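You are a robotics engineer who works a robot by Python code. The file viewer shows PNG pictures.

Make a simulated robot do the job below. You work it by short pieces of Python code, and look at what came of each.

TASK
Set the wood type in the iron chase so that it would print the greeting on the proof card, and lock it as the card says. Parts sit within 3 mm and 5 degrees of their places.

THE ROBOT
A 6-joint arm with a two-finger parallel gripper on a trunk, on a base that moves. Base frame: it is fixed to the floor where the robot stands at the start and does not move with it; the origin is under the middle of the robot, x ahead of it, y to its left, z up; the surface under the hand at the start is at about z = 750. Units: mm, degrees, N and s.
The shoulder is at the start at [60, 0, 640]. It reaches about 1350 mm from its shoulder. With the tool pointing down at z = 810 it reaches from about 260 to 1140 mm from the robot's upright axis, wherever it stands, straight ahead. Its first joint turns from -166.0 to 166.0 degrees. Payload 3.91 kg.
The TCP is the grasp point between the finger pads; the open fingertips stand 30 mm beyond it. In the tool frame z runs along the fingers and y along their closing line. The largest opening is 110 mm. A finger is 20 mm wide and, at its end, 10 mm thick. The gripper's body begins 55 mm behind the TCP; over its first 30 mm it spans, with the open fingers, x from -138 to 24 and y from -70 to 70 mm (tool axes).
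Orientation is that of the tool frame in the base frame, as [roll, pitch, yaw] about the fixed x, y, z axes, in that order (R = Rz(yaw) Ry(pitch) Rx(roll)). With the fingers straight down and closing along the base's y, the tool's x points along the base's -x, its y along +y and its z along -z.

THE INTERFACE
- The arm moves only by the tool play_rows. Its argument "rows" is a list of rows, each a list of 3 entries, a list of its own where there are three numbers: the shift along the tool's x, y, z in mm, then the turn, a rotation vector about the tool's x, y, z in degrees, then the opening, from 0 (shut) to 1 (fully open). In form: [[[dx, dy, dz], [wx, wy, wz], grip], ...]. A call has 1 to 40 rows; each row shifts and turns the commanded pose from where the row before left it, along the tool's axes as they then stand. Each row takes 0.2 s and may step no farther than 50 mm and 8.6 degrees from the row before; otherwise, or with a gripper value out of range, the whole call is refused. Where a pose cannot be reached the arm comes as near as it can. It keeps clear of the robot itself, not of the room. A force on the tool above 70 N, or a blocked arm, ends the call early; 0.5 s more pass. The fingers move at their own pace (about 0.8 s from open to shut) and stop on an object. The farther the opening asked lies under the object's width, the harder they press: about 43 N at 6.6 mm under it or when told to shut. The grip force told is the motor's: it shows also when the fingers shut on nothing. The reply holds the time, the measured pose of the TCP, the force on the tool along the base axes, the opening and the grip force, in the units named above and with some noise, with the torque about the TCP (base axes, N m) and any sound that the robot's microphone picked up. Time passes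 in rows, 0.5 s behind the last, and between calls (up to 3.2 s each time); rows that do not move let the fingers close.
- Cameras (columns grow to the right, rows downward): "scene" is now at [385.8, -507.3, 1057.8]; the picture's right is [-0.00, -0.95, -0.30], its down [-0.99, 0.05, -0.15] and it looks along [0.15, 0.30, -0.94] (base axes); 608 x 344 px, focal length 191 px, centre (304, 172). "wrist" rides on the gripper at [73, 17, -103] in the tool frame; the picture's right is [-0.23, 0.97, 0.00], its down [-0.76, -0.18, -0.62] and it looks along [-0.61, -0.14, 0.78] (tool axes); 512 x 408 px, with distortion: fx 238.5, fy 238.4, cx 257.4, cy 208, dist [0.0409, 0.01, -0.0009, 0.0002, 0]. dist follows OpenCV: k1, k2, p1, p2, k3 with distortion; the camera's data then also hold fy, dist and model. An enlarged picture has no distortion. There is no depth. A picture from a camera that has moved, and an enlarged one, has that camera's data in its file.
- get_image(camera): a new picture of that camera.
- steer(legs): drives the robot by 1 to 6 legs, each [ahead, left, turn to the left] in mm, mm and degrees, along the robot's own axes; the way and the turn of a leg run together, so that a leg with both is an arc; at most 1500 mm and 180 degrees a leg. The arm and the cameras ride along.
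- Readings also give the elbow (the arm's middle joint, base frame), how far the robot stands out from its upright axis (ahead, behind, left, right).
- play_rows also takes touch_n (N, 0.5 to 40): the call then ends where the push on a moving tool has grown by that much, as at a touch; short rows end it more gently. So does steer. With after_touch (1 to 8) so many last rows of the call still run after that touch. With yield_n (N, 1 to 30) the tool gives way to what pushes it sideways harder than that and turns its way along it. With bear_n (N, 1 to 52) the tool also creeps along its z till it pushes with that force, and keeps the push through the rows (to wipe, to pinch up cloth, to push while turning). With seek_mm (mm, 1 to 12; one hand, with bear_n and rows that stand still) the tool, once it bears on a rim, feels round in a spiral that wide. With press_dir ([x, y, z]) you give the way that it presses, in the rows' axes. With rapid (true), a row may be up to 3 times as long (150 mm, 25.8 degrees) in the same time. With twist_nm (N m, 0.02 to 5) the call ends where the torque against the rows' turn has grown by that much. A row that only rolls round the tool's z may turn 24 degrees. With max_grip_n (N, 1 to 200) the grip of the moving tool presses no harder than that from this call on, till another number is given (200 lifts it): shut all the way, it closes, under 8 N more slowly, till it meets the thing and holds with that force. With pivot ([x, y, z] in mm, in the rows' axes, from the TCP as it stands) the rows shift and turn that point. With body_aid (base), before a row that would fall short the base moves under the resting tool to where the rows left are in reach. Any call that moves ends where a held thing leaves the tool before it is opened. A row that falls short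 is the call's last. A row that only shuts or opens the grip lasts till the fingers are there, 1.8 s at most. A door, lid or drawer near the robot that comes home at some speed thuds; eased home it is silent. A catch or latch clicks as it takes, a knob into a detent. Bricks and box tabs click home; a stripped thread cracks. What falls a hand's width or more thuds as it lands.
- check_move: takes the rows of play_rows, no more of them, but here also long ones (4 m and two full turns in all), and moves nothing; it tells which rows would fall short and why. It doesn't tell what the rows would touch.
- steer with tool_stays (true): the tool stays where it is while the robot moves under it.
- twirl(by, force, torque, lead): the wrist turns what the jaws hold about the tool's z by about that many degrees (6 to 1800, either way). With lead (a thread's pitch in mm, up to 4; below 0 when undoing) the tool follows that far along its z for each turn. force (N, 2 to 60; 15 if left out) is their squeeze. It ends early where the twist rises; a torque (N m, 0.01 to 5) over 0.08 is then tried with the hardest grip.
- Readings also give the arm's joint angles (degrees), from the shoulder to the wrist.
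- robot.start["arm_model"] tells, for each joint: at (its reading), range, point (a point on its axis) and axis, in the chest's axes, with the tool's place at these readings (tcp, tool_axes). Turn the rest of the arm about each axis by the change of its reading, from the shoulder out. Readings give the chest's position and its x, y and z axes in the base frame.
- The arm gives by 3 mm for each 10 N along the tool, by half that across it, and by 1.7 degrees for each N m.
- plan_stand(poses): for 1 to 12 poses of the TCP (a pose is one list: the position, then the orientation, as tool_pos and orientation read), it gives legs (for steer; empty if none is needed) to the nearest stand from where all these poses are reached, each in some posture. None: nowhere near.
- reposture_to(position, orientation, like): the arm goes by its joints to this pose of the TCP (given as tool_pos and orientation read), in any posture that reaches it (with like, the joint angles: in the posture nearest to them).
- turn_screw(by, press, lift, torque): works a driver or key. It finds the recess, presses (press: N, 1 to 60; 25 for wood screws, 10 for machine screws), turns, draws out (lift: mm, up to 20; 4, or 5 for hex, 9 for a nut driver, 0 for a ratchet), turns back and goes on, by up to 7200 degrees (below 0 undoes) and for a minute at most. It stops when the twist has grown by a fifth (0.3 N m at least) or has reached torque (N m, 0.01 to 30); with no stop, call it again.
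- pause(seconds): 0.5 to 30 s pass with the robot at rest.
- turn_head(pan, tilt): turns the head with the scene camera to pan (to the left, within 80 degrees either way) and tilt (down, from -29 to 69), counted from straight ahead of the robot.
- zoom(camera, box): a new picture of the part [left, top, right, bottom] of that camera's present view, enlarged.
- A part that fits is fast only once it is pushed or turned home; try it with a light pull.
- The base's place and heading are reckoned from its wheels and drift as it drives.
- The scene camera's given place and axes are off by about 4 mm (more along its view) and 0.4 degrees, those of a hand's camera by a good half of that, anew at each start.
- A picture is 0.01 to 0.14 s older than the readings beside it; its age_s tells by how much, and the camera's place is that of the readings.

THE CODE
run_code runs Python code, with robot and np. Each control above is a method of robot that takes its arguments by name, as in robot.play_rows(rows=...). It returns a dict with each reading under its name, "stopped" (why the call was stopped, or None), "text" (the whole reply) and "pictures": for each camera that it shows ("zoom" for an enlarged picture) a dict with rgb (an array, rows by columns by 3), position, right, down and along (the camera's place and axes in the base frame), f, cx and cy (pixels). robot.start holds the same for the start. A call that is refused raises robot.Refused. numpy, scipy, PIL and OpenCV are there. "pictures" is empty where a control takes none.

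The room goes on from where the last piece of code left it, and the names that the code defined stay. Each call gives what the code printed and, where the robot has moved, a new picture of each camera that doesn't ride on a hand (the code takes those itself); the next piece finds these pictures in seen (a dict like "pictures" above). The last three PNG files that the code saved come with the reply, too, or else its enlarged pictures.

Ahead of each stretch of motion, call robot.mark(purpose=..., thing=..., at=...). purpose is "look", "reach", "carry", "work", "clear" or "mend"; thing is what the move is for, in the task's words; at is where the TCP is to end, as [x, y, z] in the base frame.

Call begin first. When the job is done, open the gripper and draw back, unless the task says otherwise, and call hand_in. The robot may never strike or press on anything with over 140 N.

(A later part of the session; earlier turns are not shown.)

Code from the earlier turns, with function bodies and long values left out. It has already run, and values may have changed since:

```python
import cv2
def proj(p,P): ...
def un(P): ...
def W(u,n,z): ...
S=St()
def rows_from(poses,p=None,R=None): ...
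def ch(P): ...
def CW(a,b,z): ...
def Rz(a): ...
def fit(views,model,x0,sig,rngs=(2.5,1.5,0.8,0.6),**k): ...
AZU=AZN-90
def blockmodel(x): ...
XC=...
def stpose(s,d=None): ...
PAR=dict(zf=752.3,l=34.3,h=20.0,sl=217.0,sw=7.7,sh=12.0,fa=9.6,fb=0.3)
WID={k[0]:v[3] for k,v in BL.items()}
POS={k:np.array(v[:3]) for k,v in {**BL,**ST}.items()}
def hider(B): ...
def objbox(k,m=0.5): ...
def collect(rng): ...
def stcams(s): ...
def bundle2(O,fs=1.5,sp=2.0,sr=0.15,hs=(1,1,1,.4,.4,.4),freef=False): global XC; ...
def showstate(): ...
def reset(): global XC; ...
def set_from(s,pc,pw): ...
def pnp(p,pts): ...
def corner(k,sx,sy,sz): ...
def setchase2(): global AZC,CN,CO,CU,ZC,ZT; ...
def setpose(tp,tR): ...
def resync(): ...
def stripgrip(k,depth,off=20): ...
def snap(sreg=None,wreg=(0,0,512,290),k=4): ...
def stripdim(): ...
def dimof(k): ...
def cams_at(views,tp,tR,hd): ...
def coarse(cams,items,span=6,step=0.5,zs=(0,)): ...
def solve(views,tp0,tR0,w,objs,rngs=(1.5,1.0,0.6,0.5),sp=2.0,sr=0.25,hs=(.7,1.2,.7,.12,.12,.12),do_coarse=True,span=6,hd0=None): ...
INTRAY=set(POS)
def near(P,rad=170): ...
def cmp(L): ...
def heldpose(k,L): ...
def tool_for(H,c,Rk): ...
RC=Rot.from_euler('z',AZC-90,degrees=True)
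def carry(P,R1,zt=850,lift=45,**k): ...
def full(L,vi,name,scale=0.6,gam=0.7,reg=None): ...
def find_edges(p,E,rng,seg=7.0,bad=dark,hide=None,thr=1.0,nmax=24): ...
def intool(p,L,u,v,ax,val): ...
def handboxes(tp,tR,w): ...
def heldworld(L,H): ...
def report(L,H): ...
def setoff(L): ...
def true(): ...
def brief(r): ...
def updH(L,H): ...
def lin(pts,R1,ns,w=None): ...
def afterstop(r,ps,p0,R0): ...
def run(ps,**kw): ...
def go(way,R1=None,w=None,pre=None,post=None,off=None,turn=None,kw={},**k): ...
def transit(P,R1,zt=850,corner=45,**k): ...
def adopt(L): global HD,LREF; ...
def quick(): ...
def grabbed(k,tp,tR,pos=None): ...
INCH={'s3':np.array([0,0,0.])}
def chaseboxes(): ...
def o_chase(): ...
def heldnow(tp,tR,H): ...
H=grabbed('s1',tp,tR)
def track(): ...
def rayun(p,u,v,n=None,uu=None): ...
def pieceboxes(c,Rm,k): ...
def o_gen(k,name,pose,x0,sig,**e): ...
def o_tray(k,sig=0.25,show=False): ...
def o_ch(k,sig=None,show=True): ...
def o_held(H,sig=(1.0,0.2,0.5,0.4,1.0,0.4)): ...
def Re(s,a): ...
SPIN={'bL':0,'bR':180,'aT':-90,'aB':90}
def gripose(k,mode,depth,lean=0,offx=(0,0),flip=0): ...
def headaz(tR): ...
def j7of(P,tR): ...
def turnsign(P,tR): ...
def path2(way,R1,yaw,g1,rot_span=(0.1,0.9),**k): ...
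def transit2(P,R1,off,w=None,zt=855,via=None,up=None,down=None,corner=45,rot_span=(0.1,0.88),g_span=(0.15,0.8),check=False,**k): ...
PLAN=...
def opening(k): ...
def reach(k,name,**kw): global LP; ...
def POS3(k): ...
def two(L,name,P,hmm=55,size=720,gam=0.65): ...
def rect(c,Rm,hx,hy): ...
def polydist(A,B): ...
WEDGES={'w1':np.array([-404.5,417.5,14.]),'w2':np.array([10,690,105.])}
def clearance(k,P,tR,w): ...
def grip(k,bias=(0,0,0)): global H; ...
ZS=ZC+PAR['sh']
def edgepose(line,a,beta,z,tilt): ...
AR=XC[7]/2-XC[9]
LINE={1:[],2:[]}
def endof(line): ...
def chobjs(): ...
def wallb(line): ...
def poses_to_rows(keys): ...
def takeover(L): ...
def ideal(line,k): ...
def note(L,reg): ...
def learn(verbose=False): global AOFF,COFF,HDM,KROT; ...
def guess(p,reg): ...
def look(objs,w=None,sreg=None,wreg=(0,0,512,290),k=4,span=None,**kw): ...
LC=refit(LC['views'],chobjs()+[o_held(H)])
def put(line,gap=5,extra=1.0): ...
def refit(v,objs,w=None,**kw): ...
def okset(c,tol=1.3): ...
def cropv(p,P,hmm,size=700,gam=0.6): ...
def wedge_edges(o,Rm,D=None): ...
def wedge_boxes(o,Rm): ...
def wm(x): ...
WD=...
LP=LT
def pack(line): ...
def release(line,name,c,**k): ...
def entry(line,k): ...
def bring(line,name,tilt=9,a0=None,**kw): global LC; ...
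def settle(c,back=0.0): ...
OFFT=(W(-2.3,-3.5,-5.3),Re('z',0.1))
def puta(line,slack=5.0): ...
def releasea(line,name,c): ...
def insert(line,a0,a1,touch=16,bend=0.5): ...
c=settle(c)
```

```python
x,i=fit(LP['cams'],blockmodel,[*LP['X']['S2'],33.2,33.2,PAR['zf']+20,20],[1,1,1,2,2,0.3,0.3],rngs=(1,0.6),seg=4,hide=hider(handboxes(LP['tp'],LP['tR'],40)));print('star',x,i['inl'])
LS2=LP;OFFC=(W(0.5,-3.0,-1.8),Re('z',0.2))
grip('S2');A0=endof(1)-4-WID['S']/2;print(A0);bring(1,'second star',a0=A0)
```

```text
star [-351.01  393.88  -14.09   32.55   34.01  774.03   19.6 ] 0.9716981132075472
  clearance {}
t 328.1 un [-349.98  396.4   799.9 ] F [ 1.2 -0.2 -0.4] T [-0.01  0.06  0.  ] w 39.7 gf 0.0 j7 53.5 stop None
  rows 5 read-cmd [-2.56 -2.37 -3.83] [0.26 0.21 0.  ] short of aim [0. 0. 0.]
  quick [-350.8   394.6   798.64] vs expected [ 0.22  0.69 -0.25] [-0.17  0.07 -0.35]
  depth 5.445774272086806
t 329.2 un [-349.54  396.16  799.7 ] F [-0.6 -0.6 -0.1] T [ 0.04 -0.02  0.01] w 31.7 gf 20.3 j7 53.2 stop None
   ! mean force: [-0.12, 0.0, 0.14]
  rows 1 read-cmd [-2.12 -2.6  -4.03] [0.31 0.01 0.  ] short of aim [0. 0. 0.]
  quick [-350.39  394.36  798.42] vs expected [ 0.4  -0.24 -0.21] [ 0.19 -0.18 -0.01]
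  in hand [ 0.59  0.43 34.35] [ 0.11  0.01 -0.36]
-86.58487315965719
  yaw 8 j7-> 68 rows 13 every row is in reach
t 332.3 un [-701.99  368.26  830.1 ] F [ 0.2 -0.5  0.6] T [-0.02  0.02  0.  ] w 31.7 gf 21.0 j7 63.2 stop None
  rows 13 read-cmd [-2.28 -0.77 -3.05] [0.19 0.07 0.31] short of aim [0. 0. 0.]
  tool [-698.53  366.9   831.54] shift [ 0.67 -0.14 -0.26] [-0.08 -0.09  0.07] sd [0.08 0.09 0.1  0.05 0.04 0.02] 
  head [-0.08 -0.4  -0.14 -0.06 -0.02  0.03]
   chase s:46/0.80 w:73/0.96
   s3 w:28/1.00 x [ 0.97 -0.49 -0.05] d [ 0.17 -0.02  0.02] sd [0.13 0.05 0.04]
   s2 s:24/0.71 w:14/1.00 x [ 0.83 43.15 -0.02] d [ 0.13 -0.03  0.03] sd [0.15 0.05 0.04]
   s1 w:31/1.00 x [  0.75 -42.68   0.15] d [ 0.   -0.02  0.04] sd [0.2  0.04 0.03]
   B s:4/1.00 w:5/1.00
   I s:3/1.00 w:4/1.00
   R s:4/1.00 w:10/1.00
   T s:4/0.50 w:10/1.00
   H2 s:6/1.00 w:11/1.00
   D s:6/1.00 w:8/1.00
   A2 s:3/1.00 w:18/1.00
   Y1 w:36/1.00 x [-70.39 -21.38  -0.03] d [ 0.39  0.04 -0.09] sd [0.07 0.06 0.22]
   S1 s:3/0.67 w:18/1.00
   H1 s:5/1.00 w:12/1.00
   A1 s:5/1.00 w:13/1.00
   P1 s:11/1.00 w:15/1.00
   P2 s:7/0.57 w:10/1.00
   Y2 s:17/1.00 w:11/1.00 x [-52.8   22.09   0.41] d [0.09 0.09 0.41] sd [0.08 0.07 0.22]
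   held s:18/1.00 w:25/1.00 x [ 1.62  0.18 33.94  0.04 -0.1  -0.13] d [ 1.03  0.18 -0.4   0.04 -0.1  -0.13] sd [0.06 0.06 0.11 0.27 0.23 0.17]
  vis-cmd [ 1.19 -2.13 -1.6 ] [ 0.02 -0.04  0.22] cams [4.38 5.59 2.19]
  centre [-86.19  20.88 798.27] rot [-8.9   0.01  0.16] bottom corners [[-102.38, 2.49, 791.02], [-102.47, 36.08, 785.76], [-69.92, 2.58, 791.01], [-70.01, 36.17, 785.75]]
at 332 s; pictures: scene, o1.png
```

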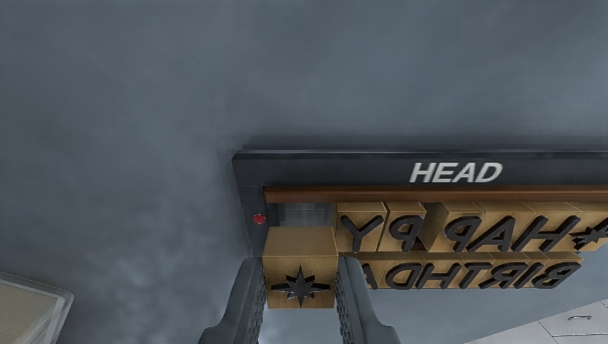

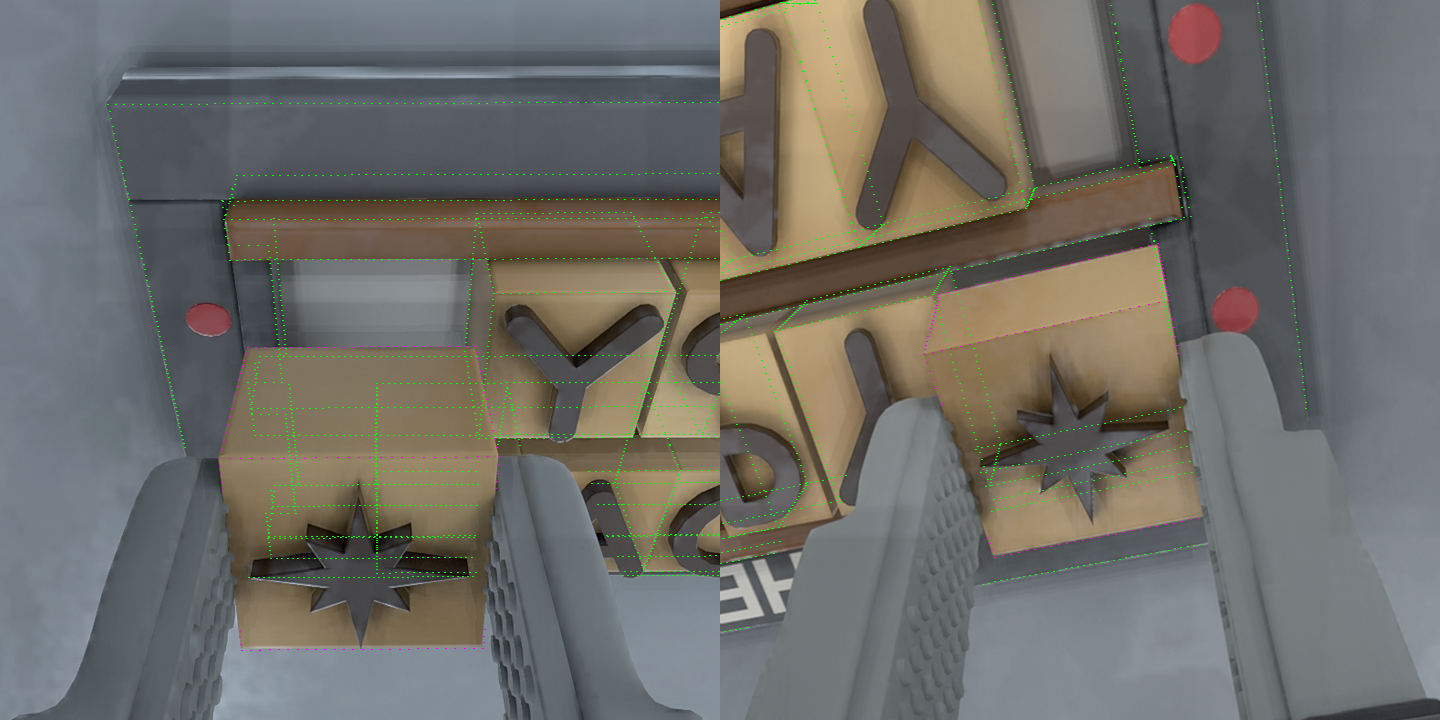

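```python
report(LC,H)
two(LC,'o1.png',CW(-80,21.4,775),hmm=60)
from PIL import Image
for cam in ['scene','wrist']:
    p=robot.get_image(camera=cam)['pictures'][cam]
    Image.fromarray(p['rgb']).resize((p['rgb'].shape[1]*2,p['rgb'].shape[0]*2),Image.LANCZOS).save(cam+'.png')
print(XC)
```

```text
centre [-86.19  20.88 798.27] rot [-8.9   0.01  0.16] bottom corners [[-102.38, 2.49, 791.02], [-102.47, 36.08, 785.76], [-69.92, 2.58, 791.01], [-70.01, 36.17, 785.75]]
[  1.83   2.44   0.07 765.3    7.33 246.57 129.09 216.98  94.24   6.6   33.52  42.72]
at 332 s; pictures: o1.png, scene.png, wrist.png
```

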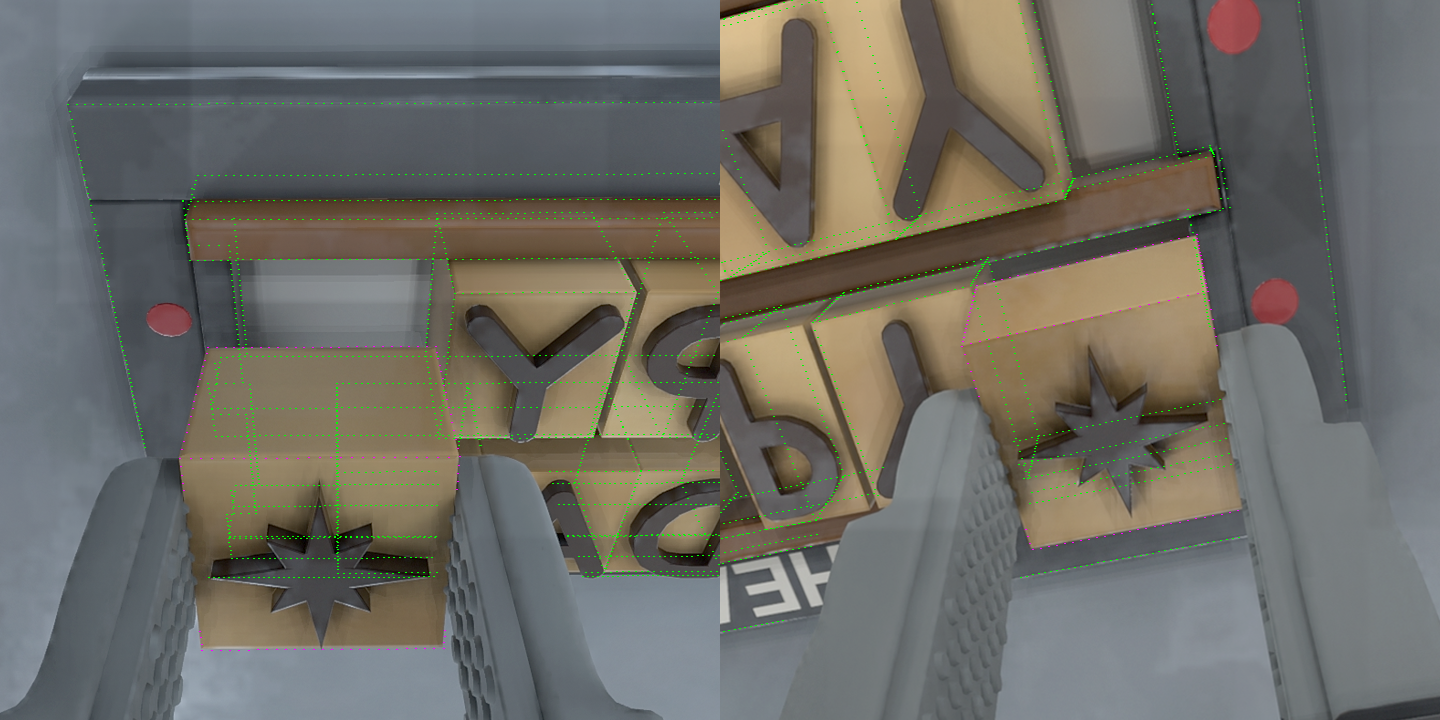

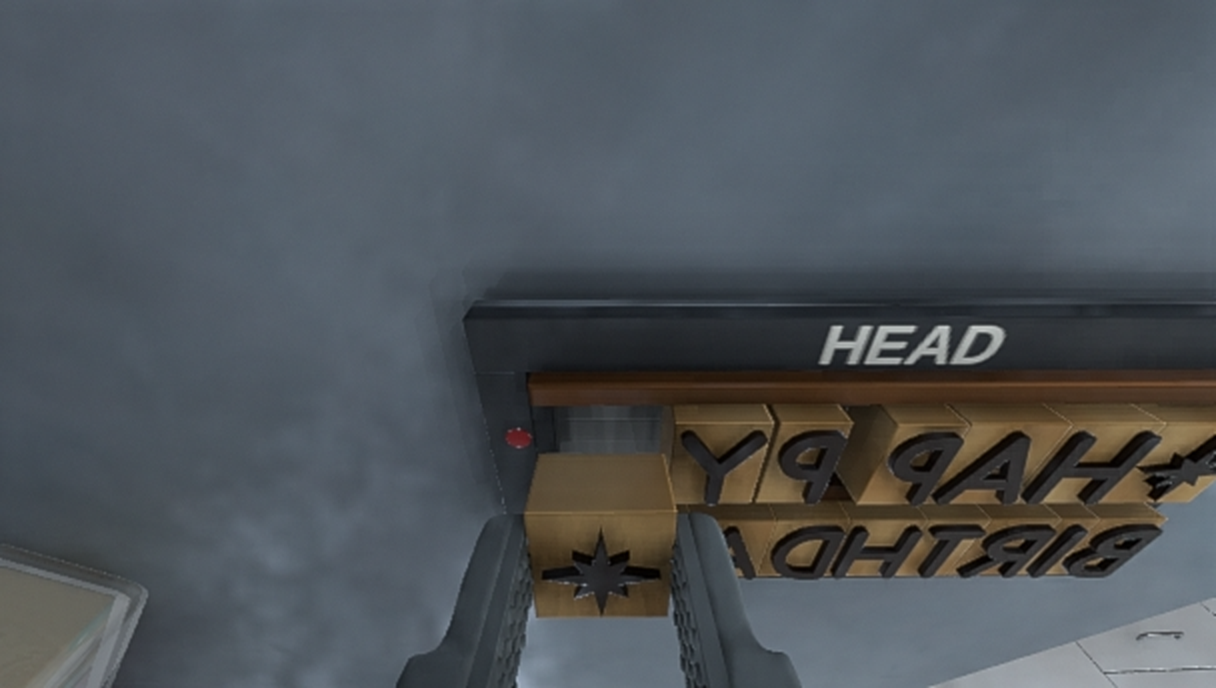

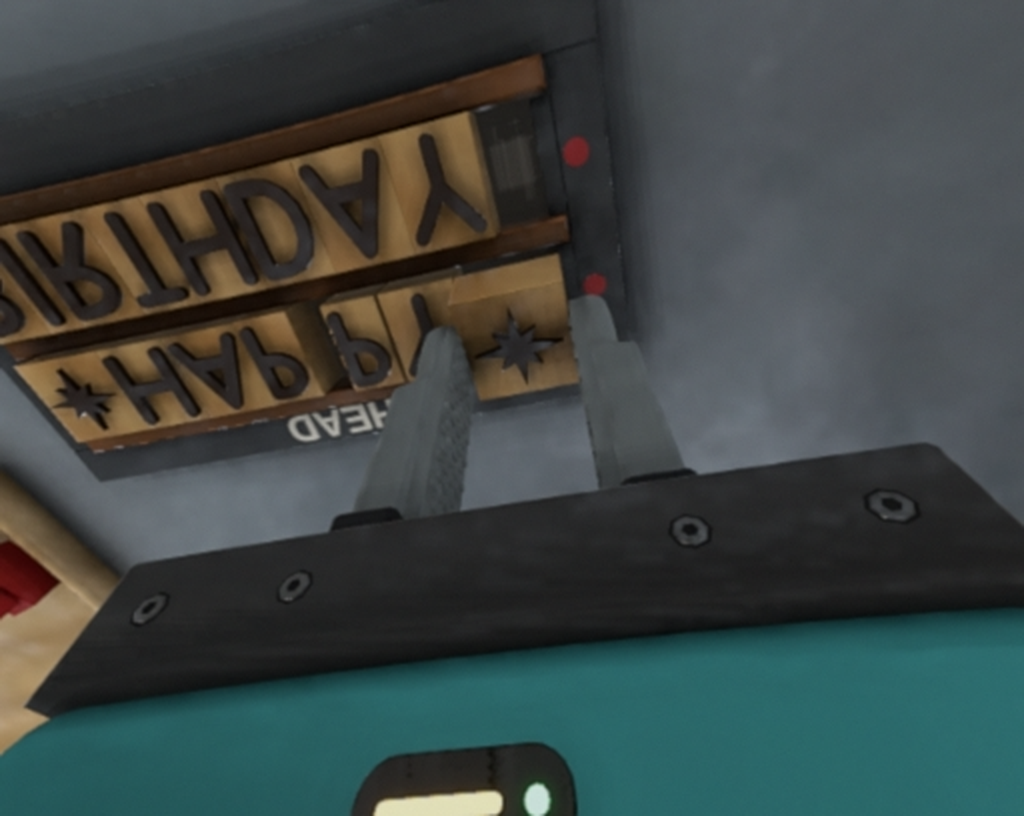

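```python
takeover(LC)
idl=ideal(1,'S2');print('ideal',idl,un(CW(0,0,760)))
AB=idl-14.3
robot.mark(purpose='carry',thing='second star',at=list(edgepose(1,AB,0.5,ZC,0)[0]))
K=[(A0,3.3,ZS+4,9,2),(A0,3.0,ZS-2.0,9,2),(idl-4,3.0,ZS-2.0,9,4),(idl+1.3,3.0,ZS-2.0,9,2)]
r=run(poses_to_rows([(*edgepose(1,*k[:4]),k[4]) for k in K]),touch_n=14)
tp,tR=quick();c,Rk=heldnow(tp,tR,H)
```

```text
ideal -68.18508562682891 [-615.95  330.18  760.  ]
t 334.8 un [-682.    364.52  811.5 ] F [ 0.1 -0.6 -0.2] T [-0.   -0.01 -0.02] w 31.7 gf 21.1 j7 62.3 stop None
  rows 10 read-cmd [-1.5  -2.54 -4.21] [0.11 0.02 0.47] short of aim [0. 0. 0.]
  quick [-680.18  364.5   812.93] vs expected [-0.87 -0.43 -1.18] [-0.09 -0.05  0.17]
  held centre [-67.69  20.43 779.66] rot [-8.9   0.    0.17] bottom above floor [14.44  9.18 14.43  9.17]
at 335 s; pictures: scene
```

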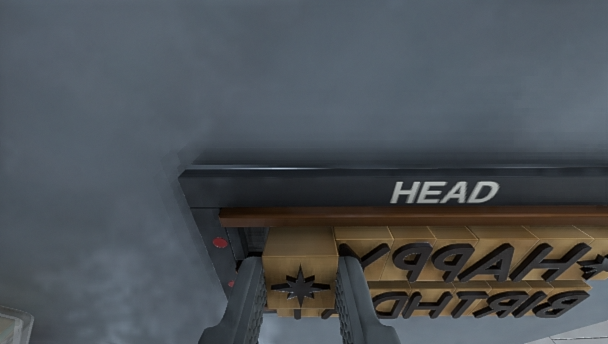

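```python
e=AR
for j in LINE[1]:
    INCH[j][0]=e-WID[j[0]]/2;e-=WID[j[0]]
S.off=(tp-S.p,tR*S.R.inv())
L=look(chobjs()+[o_held(H)]);report(L,H);two(L,'o1.png',CW(-40,21.4,775),hmm=80)
print({j:L['X'][j].round(2) for j in LINE[1]});print({j:INCH[j].round(2) for j in LINE[1]})
```

```text
tool [-680.66  364.7   813.05] shift [ 0.18  0.06 -0.14] [-0.08 -0.01  0.05] sd [0.07 0.07 0.09 0.05 0.04 0.02] 
  head [-0.07 -0.48  0.04 -0.06 -0.04  0.03]
   chase s:46/0.91 w:77/0.97
   s3 s:1/1.00 w:24/1.00 x [ 0.85 -0.45 -0.05] d [-0.11  0.03  0.  ] sd [0.1  0.05 0.04]
   s2 s:25/1.00 w:11/1.00 x [ 0.83 43.18 -0.01] d [-0.    0.03  0.02] sd [0.14 0.05 0.04]
   s1 w:34/0.97 x [  0.8  -42.67   0.15] d [ 0.05  0.01 -0.  ] sd [0.13 0.04 0.03]
   B s:4/1.00 w:5/1.00
   I s:3/1.00 w:4/1.00
   R s:2/1.00 w:10/1.00
   T s:5/1.00 w:10/1.00
   H2 s:6/1.00 w:12/1.00
   D s:4/1.00 w:17/1.00
   A2 w:17/1.00
   Y1 w:21/1.00 x [-70.7  -21.34  -0.1 ] d [-0.31  0.04 -0.07] sd [0.08 0.07 0.27]
   S1 s:2/0.50 w:16/1.00
   H1 s:6/1.00 w:16/1.00
   A1 s:5/0.80 w:16/0.94
   P1 s:4/1.00 w:7/0.86
   P2 s:6/1.00 w:8/1.00
   Y2 s:7/1.00 w:9/1.00 x [-38.24  21.78   0.35] d [ 0.25 -0.31 -0.06] sd [0.16 0.06 0.4 ]
   held s:21/0.90 w:29/0.97 x [ 1.61  0.15 33.88 -0.01 -0.11 -0.  ] d [-0.01 -0.03 -0.06 -0.01 -0.11 -0.  ] sd [0.06 0.06 0.09 0.24 0.2  0.17]
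  vis-cmd [-0.17 -2.36 -2.66] [-0.06 -0.    0.38] cams [3.96 5.76 2.08]
  centre [-68.12  20.57 779.84] rot [-8.83 -0.07  0.15] bottom corners [[-84.29, 2.19, 772.55], [-84.38, 35.79, 767.33], [-51.84, 2.28, 772.58], [-51.92, 35.88, 767.36]]
{'S1': array([85.54, 21.22, -0.15]), 'H1': array([56.39, 21.3 , -0.14]), 'A1': array([29.24, 21.37,  0.29]), 'P1': array([ 4.92, 21.07, -0.67]), 'P2': array([-14.75,  21.82,   0.08]), 'Y2': array([-38.24,  21.78,   0.35])}
{'S1': array([85.66, 21.19, -0.25]), 'H1': array([56.44, 21.25,  0.07]), 'A1': array([29.29, 21.37,  0.12]), 'P1': array([ 5.1 , 21.02, -0.28]), 'P2': array([-14.98,  21.97,  -0.38]), 'Y2': array([-38.49,  22.09,   0.41])}
at 335 s; pictures: o1.png
```

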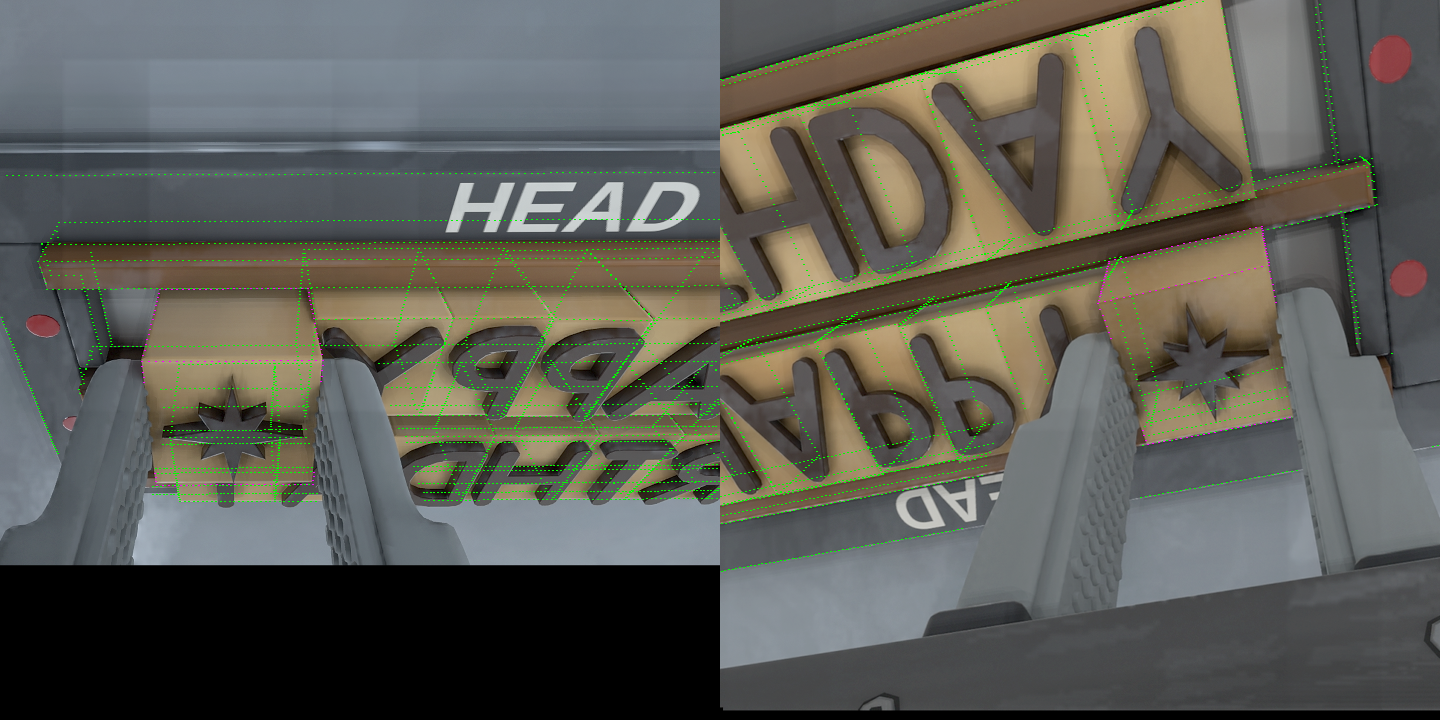

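```python
takeover(L)
AB=-83.0
K=[(AB,2.6,ZS-2.8,9,3),(AB,-1.0,ZS-3.6,9,2)]
r=run(poses_to_rows([(*edgepose(1,*k[:4]),k[4]) for k in K]),touch_n=14)
tp,tR=quick();c,Rk=heldnow(tp,tR,H)
a=ch(c)[0]
if -84.6<a<-79.5 and not r['stopped']:
    AB2=AB+(0 if -83.6<a<-80.8 else (-82.2-a))
    K=[(AB2,-1.0,ZS-4.8,3,2),(AB2,0.5,ZC+0.9,0,2),(AB2,0.6,ZC-0.6,0,2)]
    r=run(poses_to_rows([(*edgepose(1,*k[:4]),k[4]) for k in K]),touch_n=14)
    tp,tR=quick();c,Rk=heldnow(tp,tR,H)
```

```text
t 336.2 un [-696.91  369.29  812.3 ] F [ 0.5 -1.2  0.1] T [-0.04  0.    0.03] w 31.7 gf 21.0 j7 63.1 stop None
  rows 5 read-cmd [-2.13 -3.73 -2.8 ] [-0.14  0.19  0.06] short of aim [0. 0. 0.]
  quick [-694.97  369.53  814.01] vs expected [-0.03 -1.13  1.58] [-0.11  0.12 -0.28]
  held centre [-82.86  23.8  780.82] rot [-8.95 -0.13 -0.29] bottom above floor [15.57 10.28 15.65 10.37]
t 338.0 un [-698.82  361.24  801.1 ] F [-0.5 -0.9  0. ] T [-0.02 -0.01  0.  ] w 31.7 gf 20.9 j7 68.7 stop None
  rows 6 read-cmd [-3.12 -3.17 -2.81] [ 0.37 -0.02  0.22] short of aim [0. 0. 0.]
  quick [-696.57  361.79  802.47] vs expected [-0.71 -0.26  1.22] [ 0.2  -0.04 -0.17]
  held centre [-83.75  21.08 768.6 ] rot [-0.17  0.11 -0.17] bottom above floor [0.71 0.61 0.65 0.55]
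at 338 s; pictures: scene
```

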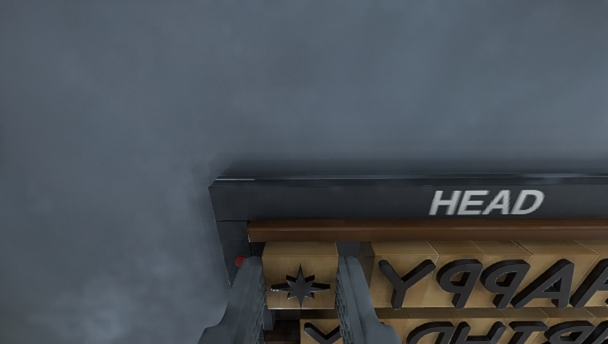

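```python
S.off=(tp-S.p,tR*S.R.inv())
wo=37.5
INCH['S2']=np.array([*ch(c)[:2],0.]);LINE[1].append('S2')
tip=tp+tR.apply([0,0,30]);Q=tip-wo/2*CU;print('pivot',ch(Q),Q[2]-ZC)
def rolled(th,Qn):
    Rr=RC*Re('y',-th)*RC.inv();return Qn+Rr.apply(tp-Q),Rr*tR
qa=ch(Q)
Qend=CW(-84.2+2.0,qa[1],Q[2]-0.3)
keys=[(*rolled(7,Q+[0,0,0.0]),1),(*rolled(14,Q),1),(*rolled(20,Q+1.0*CU),1),(*rolled(20,CW(-87,qa[1],Q[2]-0.3)),4),(*rolled(20,Qend),3)]
g0=S.g;S.g=wo/110;ps=poses_to_rows(keys);S.g=g0
print(robot.check_move(rows=rows_from(ps))['text'])
robot.mark(purpose='work',thing='second star',at=list(keys[-1][0]))
r=run([(S.p,S.R,wo/110)])
r=run(ps[:3]);t2,R2=quick()
def tips(t2,R2,w):
    ax=R2.apply([0,1,0]);ax=ax*np.sign(ax@CU);m=t2+R2.apply([0,0,30])
    for s in(-1,1): p=m+s*w/2*ax;print('  tip',s,ch(p)[:2].round(2),round(p[2]-ZC,2))
tips(t2,R2,r['grip_width'])
```

```text
pivot [-102.33   22.72  772.47] 14.498973971108853
every row is in reach
t 338.6 un [-698.4   361.59  800.8 ] F [-0.4  0.1  0.1] T [0.02 0.01 0.  ] w 37.7 gf 0.1 j7 68.7 stop None
   ! mean force: [0.4, 0.58, 0.66]
  rows 1 read-cmd [-2.71 -2.82 -3.11] [0.24 0.04 0.12] short of aim [0. 0. 0.]
t 339.8 un [-707.09  362.93  807.5 ] F [0.3 0.5 0.2] T [-0.01  0.    0.03] w 37.7 gf 0.1 j7 72.6 stop None
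  rows 3 read-cmd [-1.06 -2.58 -1.04] [ 0.11 -0.12  0.03] short of aim [0. 0. 0.]
  quick [-705.5   363.35  809.47] vs expected [1.41 0.46 2.37] [-0.13 -0.14 -0.02]
  tip -1 [-100.14   23.53] 16.89
  tip 1 [-64.66  23.29] 29.65
at 340 s; pictures: scene
```

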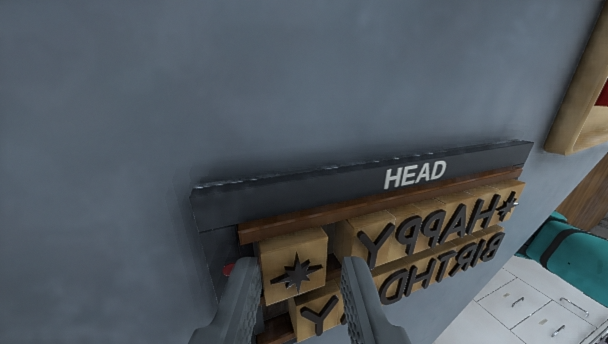

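```python
S.off=(t2-S.p,R2*S.R.inv())
keys=[(*rolled(20,CW(-99.0,22.7,ZC+14.0)),1),(*rolled(20,CW(-87,22.7,ZC+14.0)),3),(*rolled(20,CW(-84.2+2.0,22.7,ZC+14.0)),3)]
r=run(poses_to_rows(keys),touch_n=8);t2,R2=quick();tips(t2,R2,r['grip_width'])
S.off=(t2-S.p,R2*S.R.inv())
INCH['S2']=np.array([-68.0,21.3,0])
L=look(chobjs());two(L,'o1.png',CW(-70,21.4,775),hmm=60)
```

```text
t 341.6 un [-690.88  358.48  802.  ] F [-3.6  0.5  0.5] T [0.06 0.13 0.03] w 37.9 gf 1.4 j7 72.4 stop None
  rows 7 read-cmd [-2.47 -4.53 -3.67] [ 0.03 -0.12  0.12] short of aim [0. 0. 0.]
  quick [-689.21  360.11  805.06] vs expected [-1.33 -0.74 -1.54] [-0.08 -0.23  0.03]
  tip -1 [-83.76  22.02] 12.46
  tip 1 [-48.07  21.8 ] 25.22
  tool [-688.41  360.23  804.14] shift [ 0.2  -0.04 -0.35] [-0.18 -0.04  0.1 ] sd [0.05 0.05 0.09 0.05 0.04 0.02] 
  head [-0.01 -0.37 -0.2  -0.08  0.   -0.01]
   chase s:52/0.88 w:63/0.87
   s3 w:23/1.00 x [ 1.08 -0.73 -0.03] d [ 0.23 -0.27  0.02] sd [0.12 0.06 0.04]
   s2 s:30/0.97 w:13/0.92 x [ 1.01 42.92 -0.04] d [ 0.19 -0.26 -0.03] sd [0.1  0.05 0.03]
   s1 w:57/0.93 x [  0.78 -42.72   0.22] d [-0.03 -0.05  0.07] sd [0.11 0.03 0.03]
   B s:2/1.00 w:8/1.00
   I s:2/1.00 w:3/1.00
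   R s:2/1.00 w:8/1.00
   T s:4/1.00 w:9/1.00
   H2 s:6/1.00 w:9/1.00
   D s:2/1.00 w:8/1.00
   A2 s:3/1.00 w:8/0.88
   Y1 s:14/0.86 w:24/1.00 x [-70.58 -21.58   0.28] d [ 0.12 -0.24  0.38] sd [0.06 0.07 0.2 ]
   S1 s:4/0.75 w:10/1.00
   H1 s:7/1.00 w:9/1.00
   A1 s:4/1.00 w:8/1.00
   P1 s:3/1.00 w:7/1.00
   P2 s:6/1.00 w:8/1.00
   Y2 s:7/1.00 w:7/1.00
   S2 s:22/1.00 w:18/1.00 x [-67.03  20.44   0.  ] d [ 0.97 -0.86  0.  ] sd [0.06 0.07 0.17]
  vis-cmd [ 0.   -2.78 -1.53] [-0.2  -0.45  0.26] cams [3.32 5.47 3.4 ]
at 342 s; pictures: scene, o1.png
```

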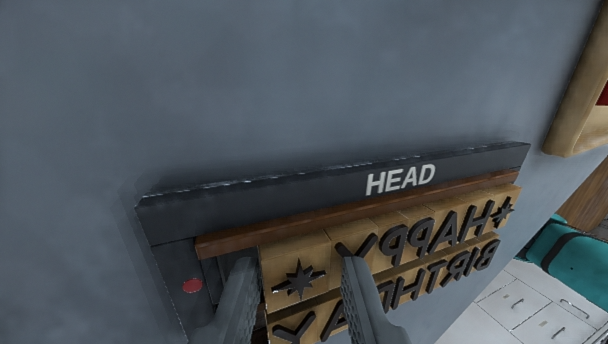

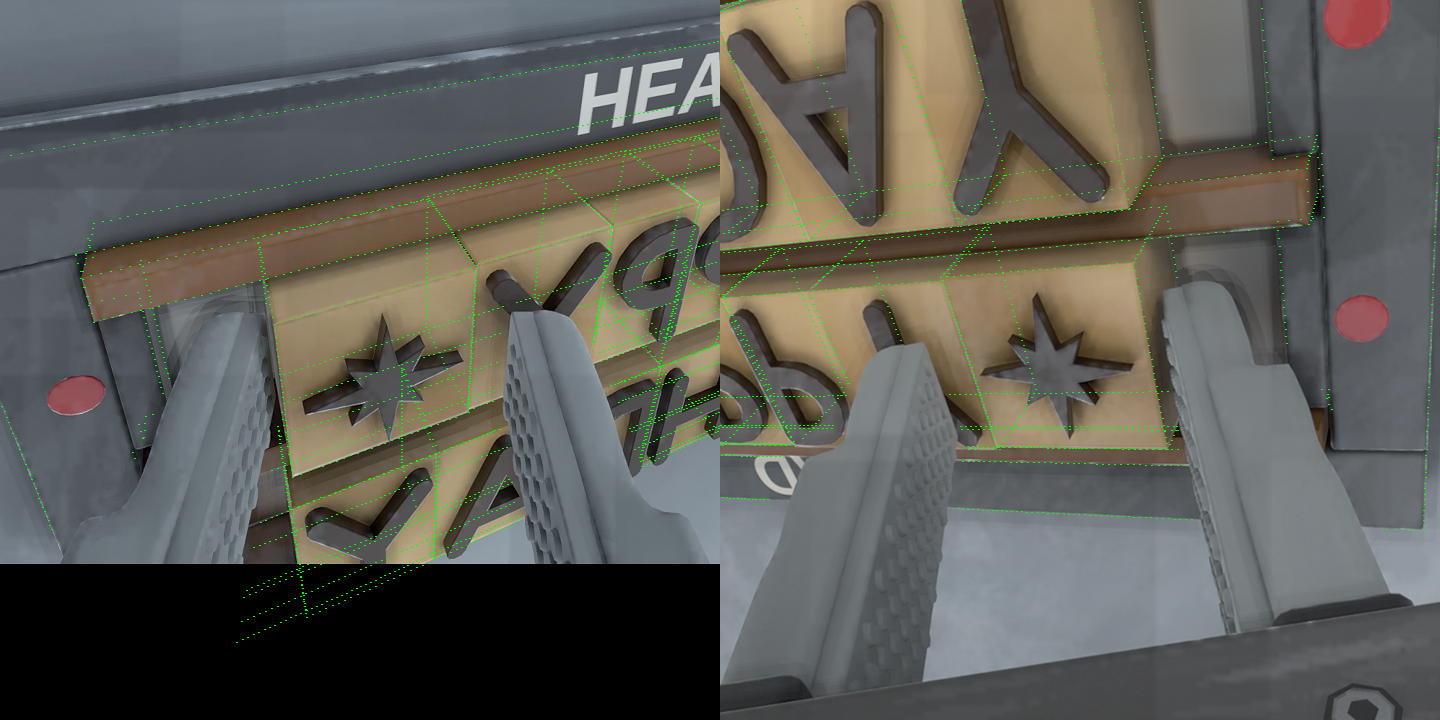

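```python
adopt(L)
for j in INCH: INCH[j]=L['X'][j].copy()
print(SPIN,INTRAY,{k:POS[k] for k in INTRAY},AZU,AZC,PLAN['S1'],PLAN['S2'])
```

```text
{'bL': 0, 'bR': 180, 'aT': -90, 'aB': 90} {'E', 'F', 'N'} {'E': array([-152.59,  659.23,  175.58]), 'F': array([ -3.09, 524.59, 182.21]), 'N': array([-305.82,  596.29,   -2.94])} -151.94301917407202 -68.00829028424515 {'mode': 'aB', 'depth': 8, 'lean': 12, 'flip': 180} {'mode': 'aT', 'depth': 5.2}
at 342 s; pictures: none, as the robot has not moved
```

```python
WID['w']=16.0
_dimof0=dimof
def dimof(k): return np.array([WD[0],WD[1],PAR['h']]) if k[0]=='w' else _dimof0(k)
_ogen0=o_gen
def o_gen(k,name,pose,x0,sig,**e):
    if k[0]!='w': return _ogen0(k,name,pose,x0,sig,**e)
    def bot(x,tp,tR):
        c,Rm=pose(x,tp,tR);return c-Rm@[0,0,PAR['h']/2],Rm
    return dict(name=name,f=lambda x,tp,tR:wedge_edges(*bot(x,tp,tR)),x0=np.array(x0,float),sig=np.array(sig,float),bad=None,selfhide=True,box=lambda x,tp,tR:wedge_boxes(*bot(x,tp,tR)),seg=4.5,**e)
def o_wtray(k,sig=1.0):
    return o_gen(k,k,lambda x,tp,tR:(W(x[0],x[1],PAR['zf']+PAR['h']/2),Rz(AZU+x[2])),POS[k],[sig,sig,sig*2],show=True)
for k in WEDGES: POS[k]=WEDGES[k].copy()
PLAN['w1']=dict(mode='aT',depth=-6.0)
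P,R1=gripose('w1','aT',-6.0);print(un(P),j7of(P,R1),un(R1.apply([-1,0,0])))
p_now=S.p.copy();S.p=p_now-3.0*CU+[0,0,3.0]
ps=transit2(P+[0,0,24],R1,OFFT,w=32,zt=862,check=True,rot_span=(0.12,0.85))
first=(S.p.copy(),S.R,S.g);S.p=p_now;ps=[first]+ps
print(len(ps));print(np.array([un(p[0]) for p in ps]).round(0).tolist())
robot.mark(purpose='reach',thing='first red wedge',at=list(P))
r=run(ps);S.off=OFFT
V=snap()
LP=refit(V,[o_wtray('w1')]+[o_tray(j,sig=0.3) for j in near(S.p,260)]);two(LP,'o1.png',POS3('w1')+[0,0,6],hmm=40)
```

```text
[-406.06  414.04  810.08] 30.5486881025123 [-0.21  0.98  0.  ]
  yaw 18 j7-> 31 rows 11 every row is in reach
12
[[-691.0, 363.0, 809.0], [-691.0, 363.0, 818.0], [-688.0, 364.0, 840.0], [-661.0, 369.0, 861.0], [-620.0, 377.0, 862.0], [-580.0, 384.0, 862.0], [-539.0, 392.0, 862.0], [-499.0, 400.0, 862.0], [-458.0, 407.0, 862.0], [-423.0, 414.0, 860.0], [-405.0, 417.0, 848.0], [-404.0, 418.0, 839.0]]
t 344.4 un [-405.31  413.99  835.9 ] F [0.1 0.3 0. ] T [-0.02  0.02 -0.02] w 31.7 gf 0.0 j7 30.6 stop None
  rows 12 read-cmd [-1.56 -3.55 -3.48] [ 0.09  0.2  -0.17] short of aim [0. 0. 0.]
  tool [-407.16  412.32  835.5 ] shift [-0.09 -0.11 -0.37] [ 0.02  0.03 -0.  ] sd [0.58 0.58 0.34 0.11 0.1  0.12] 
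  head [ 0.15 -0.27  0.06 -0.05  0.02  0.04]
   w1 s:32/0.91 w:37/0.92 x [-405.88  414.26   11.92] d [0.18 0.23 0.  ] sd [0.58 0.59 0.2 ]
  vis-cmd [-3.4  -5.22 -3.88] [ 0.14  0.07 -0.16] cams [-1.15  3.16 -0.11]
at 344 s; pictures: scene, o1.png
```

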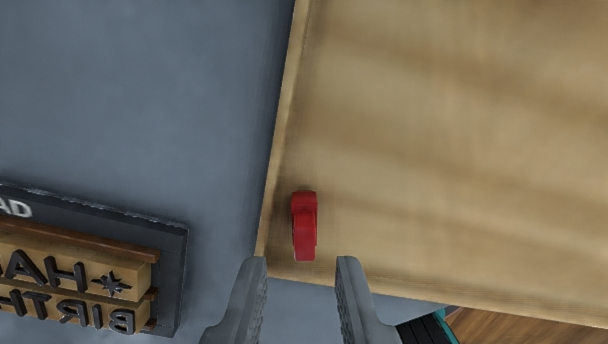

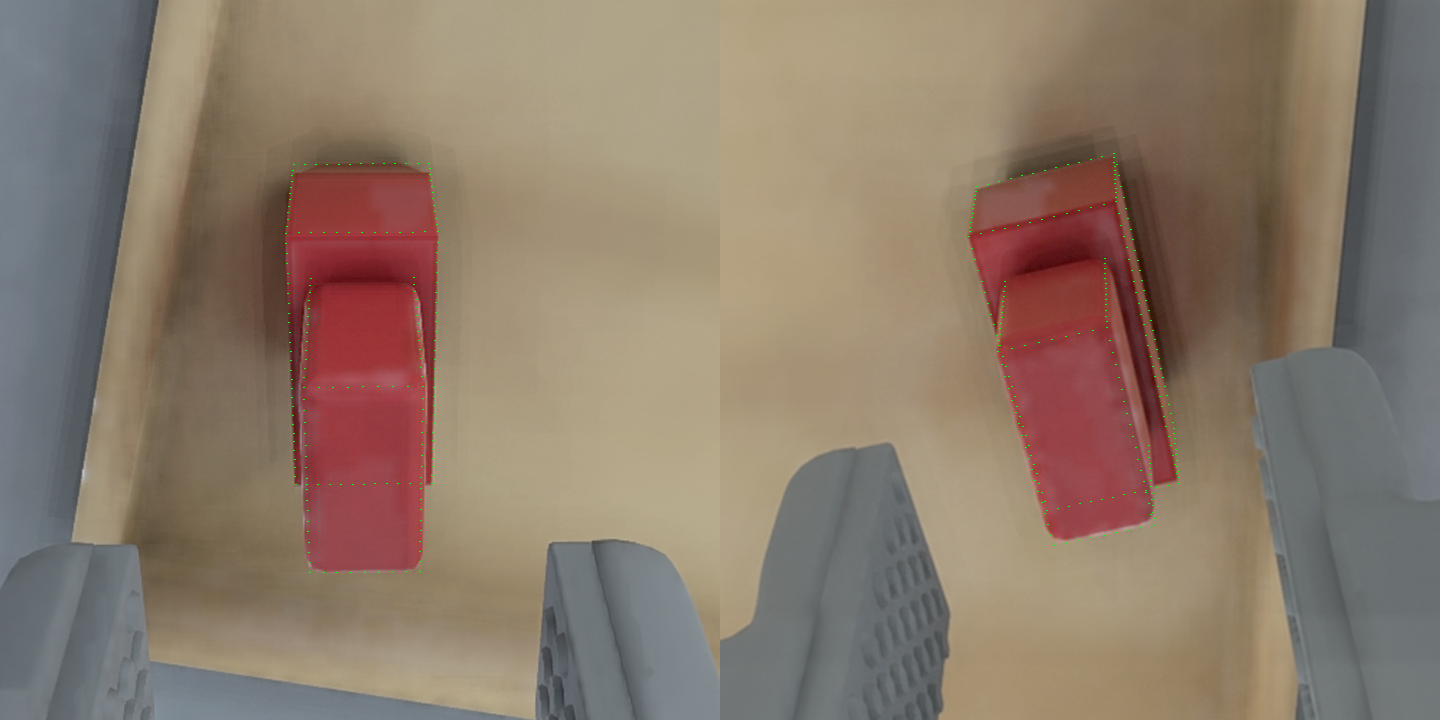

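```python
x0=np.r_[LP['X']['w1'],WD]
x,info=fit(LP['cams'],wm,x0,[0.5,0.5,1,1,1,1.5,1,1,1.5,2],rngs=(1.2,0.8,0.6),bad=None,seg=4.0)
print(x.round(2),info['n'],info['inl'],info['med'])
Pw=W(x[0],x[1],PAR['zf']+12)
ims=[]
for cam,p in zip(['scene','wrist'],LP['cams']):
    q=robot.get_image(camera=cam)['pictures'][cam]
    u,v=proj(q,Pw+ (q['position']-p['position']))[0]
    h=45 if cam=='scene' else 45
    z=robot.zoom(camera=cam,box=[float(u-h),float(v-h),float(u+h),float(v+h)])['pictures']['zoom']
    ims.append(cv2.resize(z['rgb'],(720,720),interpolation=cv2.INTER_CUBIC))
Image.fromarray(((np.hstack(ims)/255.)**0.7*255).astype(np.uint8)).save('o2.png')
```

```text
[-405.88  414.22   11.78   15.91   33.08   19.07   11.8    22.31   36.45    3.  ] 106 0.9622641509433962 0.04191790097868775
at 344 s; pictures: o2.png
```

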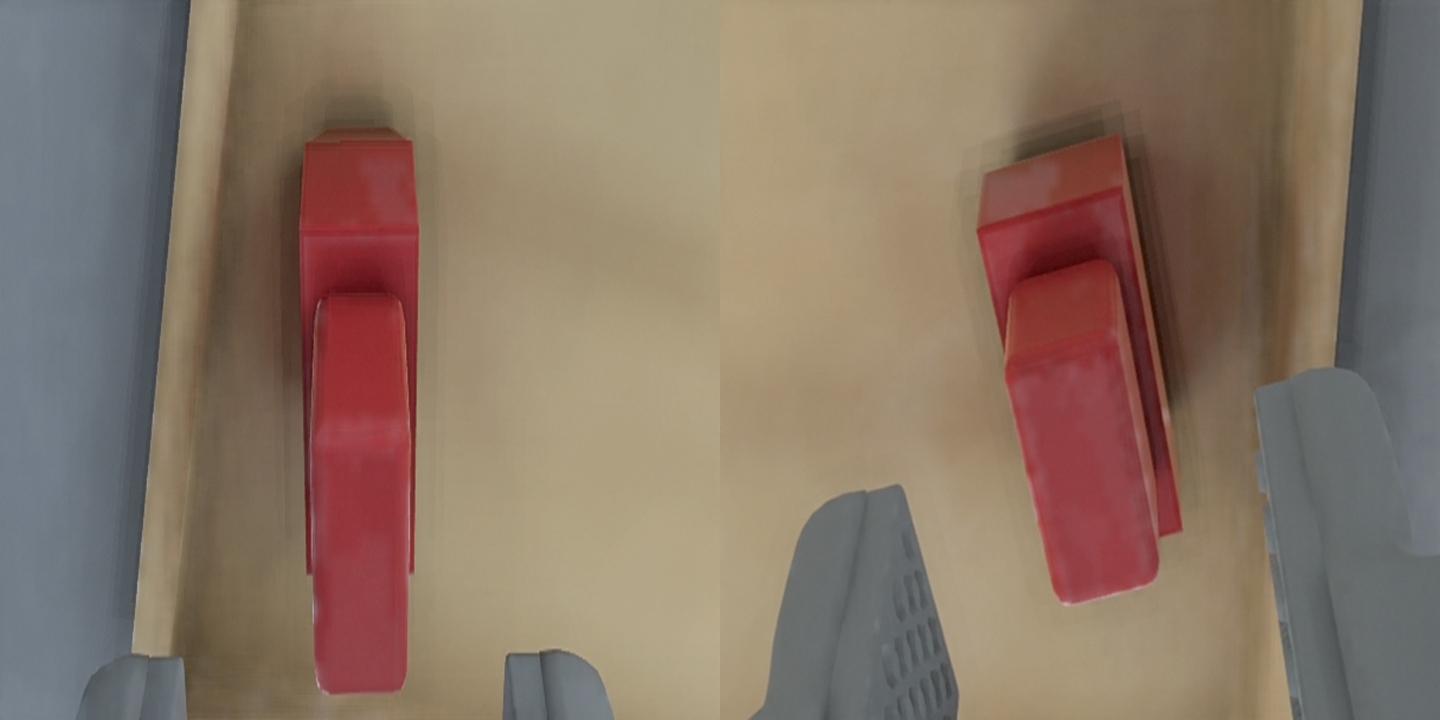

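```python
WD=np.array([15.95,33.1,19.05,11.8,22.4,36.45,3.8])
LP=refit(V,[o_wtray('w1')])
def gripw(k):
    global H
    adopt(LP);POS[k]=LP['X'][k].copy()
    pl={a:b for a,b in PLAN[k].items() if a!='gap'};P,R1=gripose(k,**pl);t0=true()[0]
    ps=lin([np.r_[P[:2],t0[2]-6],P+[0,0,4],P],R1,[1,2,2],w=21);ps[0]=(ps[0][0],ps[0][1],S.g)
    r=run(ps);tp,tR=track()
    d=tp-P;print('  err tool axes',tR.inv().apply(d),'dz',d[2])
    if abs(d[2])>1.2 or abs(tR.inv().apply(d)[1])>1.2: q=S.p-d*0.9;r=run([(q,S.R,S.g),(q,S.R,0)])
    else: r=run([(S.p,S.R,0)])
    tp,tR=track()
    x=POS[k];Rk=Re('z',AZU+x[2]+pl.get('flip',0));c=W(x[0],x[1],PAR['zf']+PAR['h']/2);hp=tR.inv().apply(c-tp)
    hR=(Re('z',SPIN[pl['mode']])*Re('x',180)*Re('y',pl.get('lean',0))).inv();print('  in hand',hp,(tR.inv()*Rk*hR.inv()).as_rotvec(degrees=True))
    H=dict(k=k,p=np.array([hp[0],0,hp[2]]),R=hR)
gripw('w1')
```

```text
tool [-407.13  412.33  835.73] shift [-0.06 -0.1  -0.14] [ 0.02 -0.08  0.  ] sd [0.57 0.58 0.27 0.1  0.1  0.12] 
  head [ 0.01 -0.25  0.09 -0.04  0.02  0.05]
   w1 s:43/1.00 w:45/0.98 x [-405.94  414.24   11.77] d [ 0.11  0.21 -0.15] sd [0.58 0.59 0.19]
  vis-cmd [-3.37 -5.21 -3.65] [ 0.13 -0.04 -0.15] cams [-1.11  3.26  0.2 ]
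t 346.0 un [-403.71  416.99  811.6 ] F [-0.5 -0.3  0.2] T [0.01 0.05 0.01] w 22.1 gf 0.0 j7 30.2 stop None
  rows 5 read-cmd [-1.14 -2.46 -2.13] [ 0.24  0.3  -0.18] short of aim [0. 0. 0.]
  quick [-405.31  414.63  809.87] vs expected [ 0.63  0.39 -0.21] [0.15 0.12 0.01]
  err tool axes [-0.25 -0.7   0.21] dz -0.20994079810532185
t 347.0 un [-403.4   417.16  811.3 ] F [-0.7  0.5  0.2] T [-0.01 -0.03 -0.01] w 11.3 gf 17.8 j7 30.3 stop None
   ! mean force: [-0.1, 0.01, 0.24]
  rows 1 read-cmd [-0.83 -2.29 -2.43] [ 0.3   0.23 -0.08] short of aim [0. 0. 0.]
  quick [-405.03  414.89  809.5 ] vs expected [ 0.28  0.26 -0.37] [-0.09  0.02  0.01]
  in hand [ 0.34  1.08 45.42] [-0.07 -0.13  0.02]
at 347 s; pictures: scene
```

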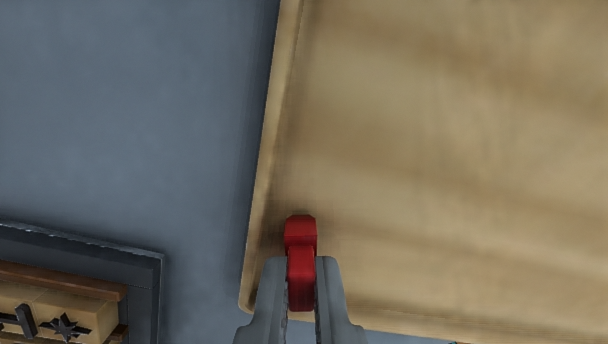

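```python
def edgepose(line,a,beta,z,tilt):
    s=1 if line==1 else -1;Rk=RC*Re('x',-s*tilt);E=CW(a,wallb(line)-s*beta,z)
    return tool_for(H,E-Rk.apply([0,s*dimof(H['k'])[1]/2,-PAR['h']/2]),Rk)
AW={2:(-AR+endof(2))/2,1:(-AR+endof(1))/2};print(AW,wallb(1))
def bringw(line,name,**kw):
    global LC,VC
    robot.mark(purpose='carry',thing=name,at=list(edgepose(line,AW[line],0.5,ZC,0)[0]))
    P,R1=edgepose(line,AW[line],3,ZC+29,8)
    ps=transit2(P,R1,OFFC,check=True,**kw)
    return ps
ps=bringw(2,'first red wedge',zt=872)
print(np.array([un(p[0]) for p in ps]).round(0).tolist())
r=run(ps,max_grip_n=40);S.off=OFFC
VC=snap();LC=refit(VC,chobjs()+[o_held(H)]);report(LC,H);two(LC,'o1.png',CW(AW[2],-21.4,780),hmm=50)
```

```text
{2: np.float64(-92.96816809255293), 1: np.float64(-92.5721623744064)} 39.12090628823178
  yaw -18 j7-> 73 rows 12 every row is in reach
[[-403.0, 419.0, 823.0], [-405.0, 419.0, 845.0], [-428.0, 411.0, 870.0], [-467.0, 398.0, 872.0], [-506.0, 385.0, 872.0], [-545.0, 372.0, 872.0], [-584.0, 359.0, 872.0], [-623.0, 346.0, 872.0], [-662.0, 333.0, 872.0], [-696.0, 321.0, 869.0], [-711.0, 316.0, 855.0], [-712.0, 316.0, 846.0]]
t 349.9 un [-714.18  312.21  842.3 ] F [ 0.2 -0.  -0.5] T [-0.01  0.   -0.02] w 10.8 gf 39.4 j7 78.4 stop None
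  rows 12 read-cmd [-2.42 -3.84 -3.71] [ 0.22 -0.02 -0.08] short of aim [0. 0. 0.]
  tool [-711.66  313.07  843.2 ] shift [ 0.63  0.16 -0.42] [-0.06  0.02  0.08] sd [0.09 0.07 0.13 0.05 0.04 0.02] 
  head [ 0.26 -0.3  -0.26 -0.13  0.01  0.03]
   chase s:96/0.94 w:75/1.00
   s3 s:27/1.00 w:9/0.89 x [ 1.04 -0.28  0.04] d [-0.04  0.45  0.06] sd [0.12 0.05 0.04]
   s2 s:41/1.00 w:2/1.00 x [ 1.01 42.86 -0.11] d [-0.01 -0.06 -0.07] sd [0.13 0.04 0.03]
   s1 s:19/1.00 w:33/0.91 x [  0.92 -42.77   0.14] d [ 0.15 -0.04 -0.08] sd [0.11 0.04 0.04]
   B s:5/1.00 w:10/1.00
   I s:4/1.00 w:6/1.00
   R s:7/1.00 w:10/1.00
   T s:7/1.00 w:8/1.00
   H2 s:7/1.00 w:10/1.00
   D s:6/1.00 w:7/1.00
   A2 s:13/1.00 w:12/1.00
   Y1 s:22/0.95 w:15/0.93 x [-70.44 -21.45   0.73] d [0.14 0.13 0.46] sd [0.06 0.07 0.25]
   S1 s:19/1.00 w:9/1.00
   H1 s:21/1.00 w:5/1.00
   A1 s:19/0.84 w:8/1.00
   P1 s:12/0.92 w:5/1.00
   P2 s:18/0.89 w:8/1.00
   Y2 s:20/1.00 w:2/1.00
   S2 s:30/0.97 w:2/1.00 x [-67.13  20.63  -0.55] d [-0.1   0.19 -0.56] sd [0.07 0.06 0.23]
   held s:24/0.96 w:19/1.00 x [ 0.62  0.39 44.8  -0.06 -0.07 -0.23] d [ 0.27  0.39 -0.63 -0.06 -0.07 -0.23] sd [0.09 0.05 0.13 0.21 0.31 0.2 ]
  vis-cmd [ 0.11 -2.98 -2.81] [ 0.07 -0.02  0.06] cams [4.13 5.23 3.46]
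  centre [-93.77 -21.54 798.75] rot [8.02 0.07 0.09] bottom corners [[-101.73, -36.55, 786.55], [-101.78, -3.77, 791.17], [-85.78, -36.52, 786.53], [-85.83, -3.74, 791.15]]
at 350 s; pictures: scene, o1.png
```

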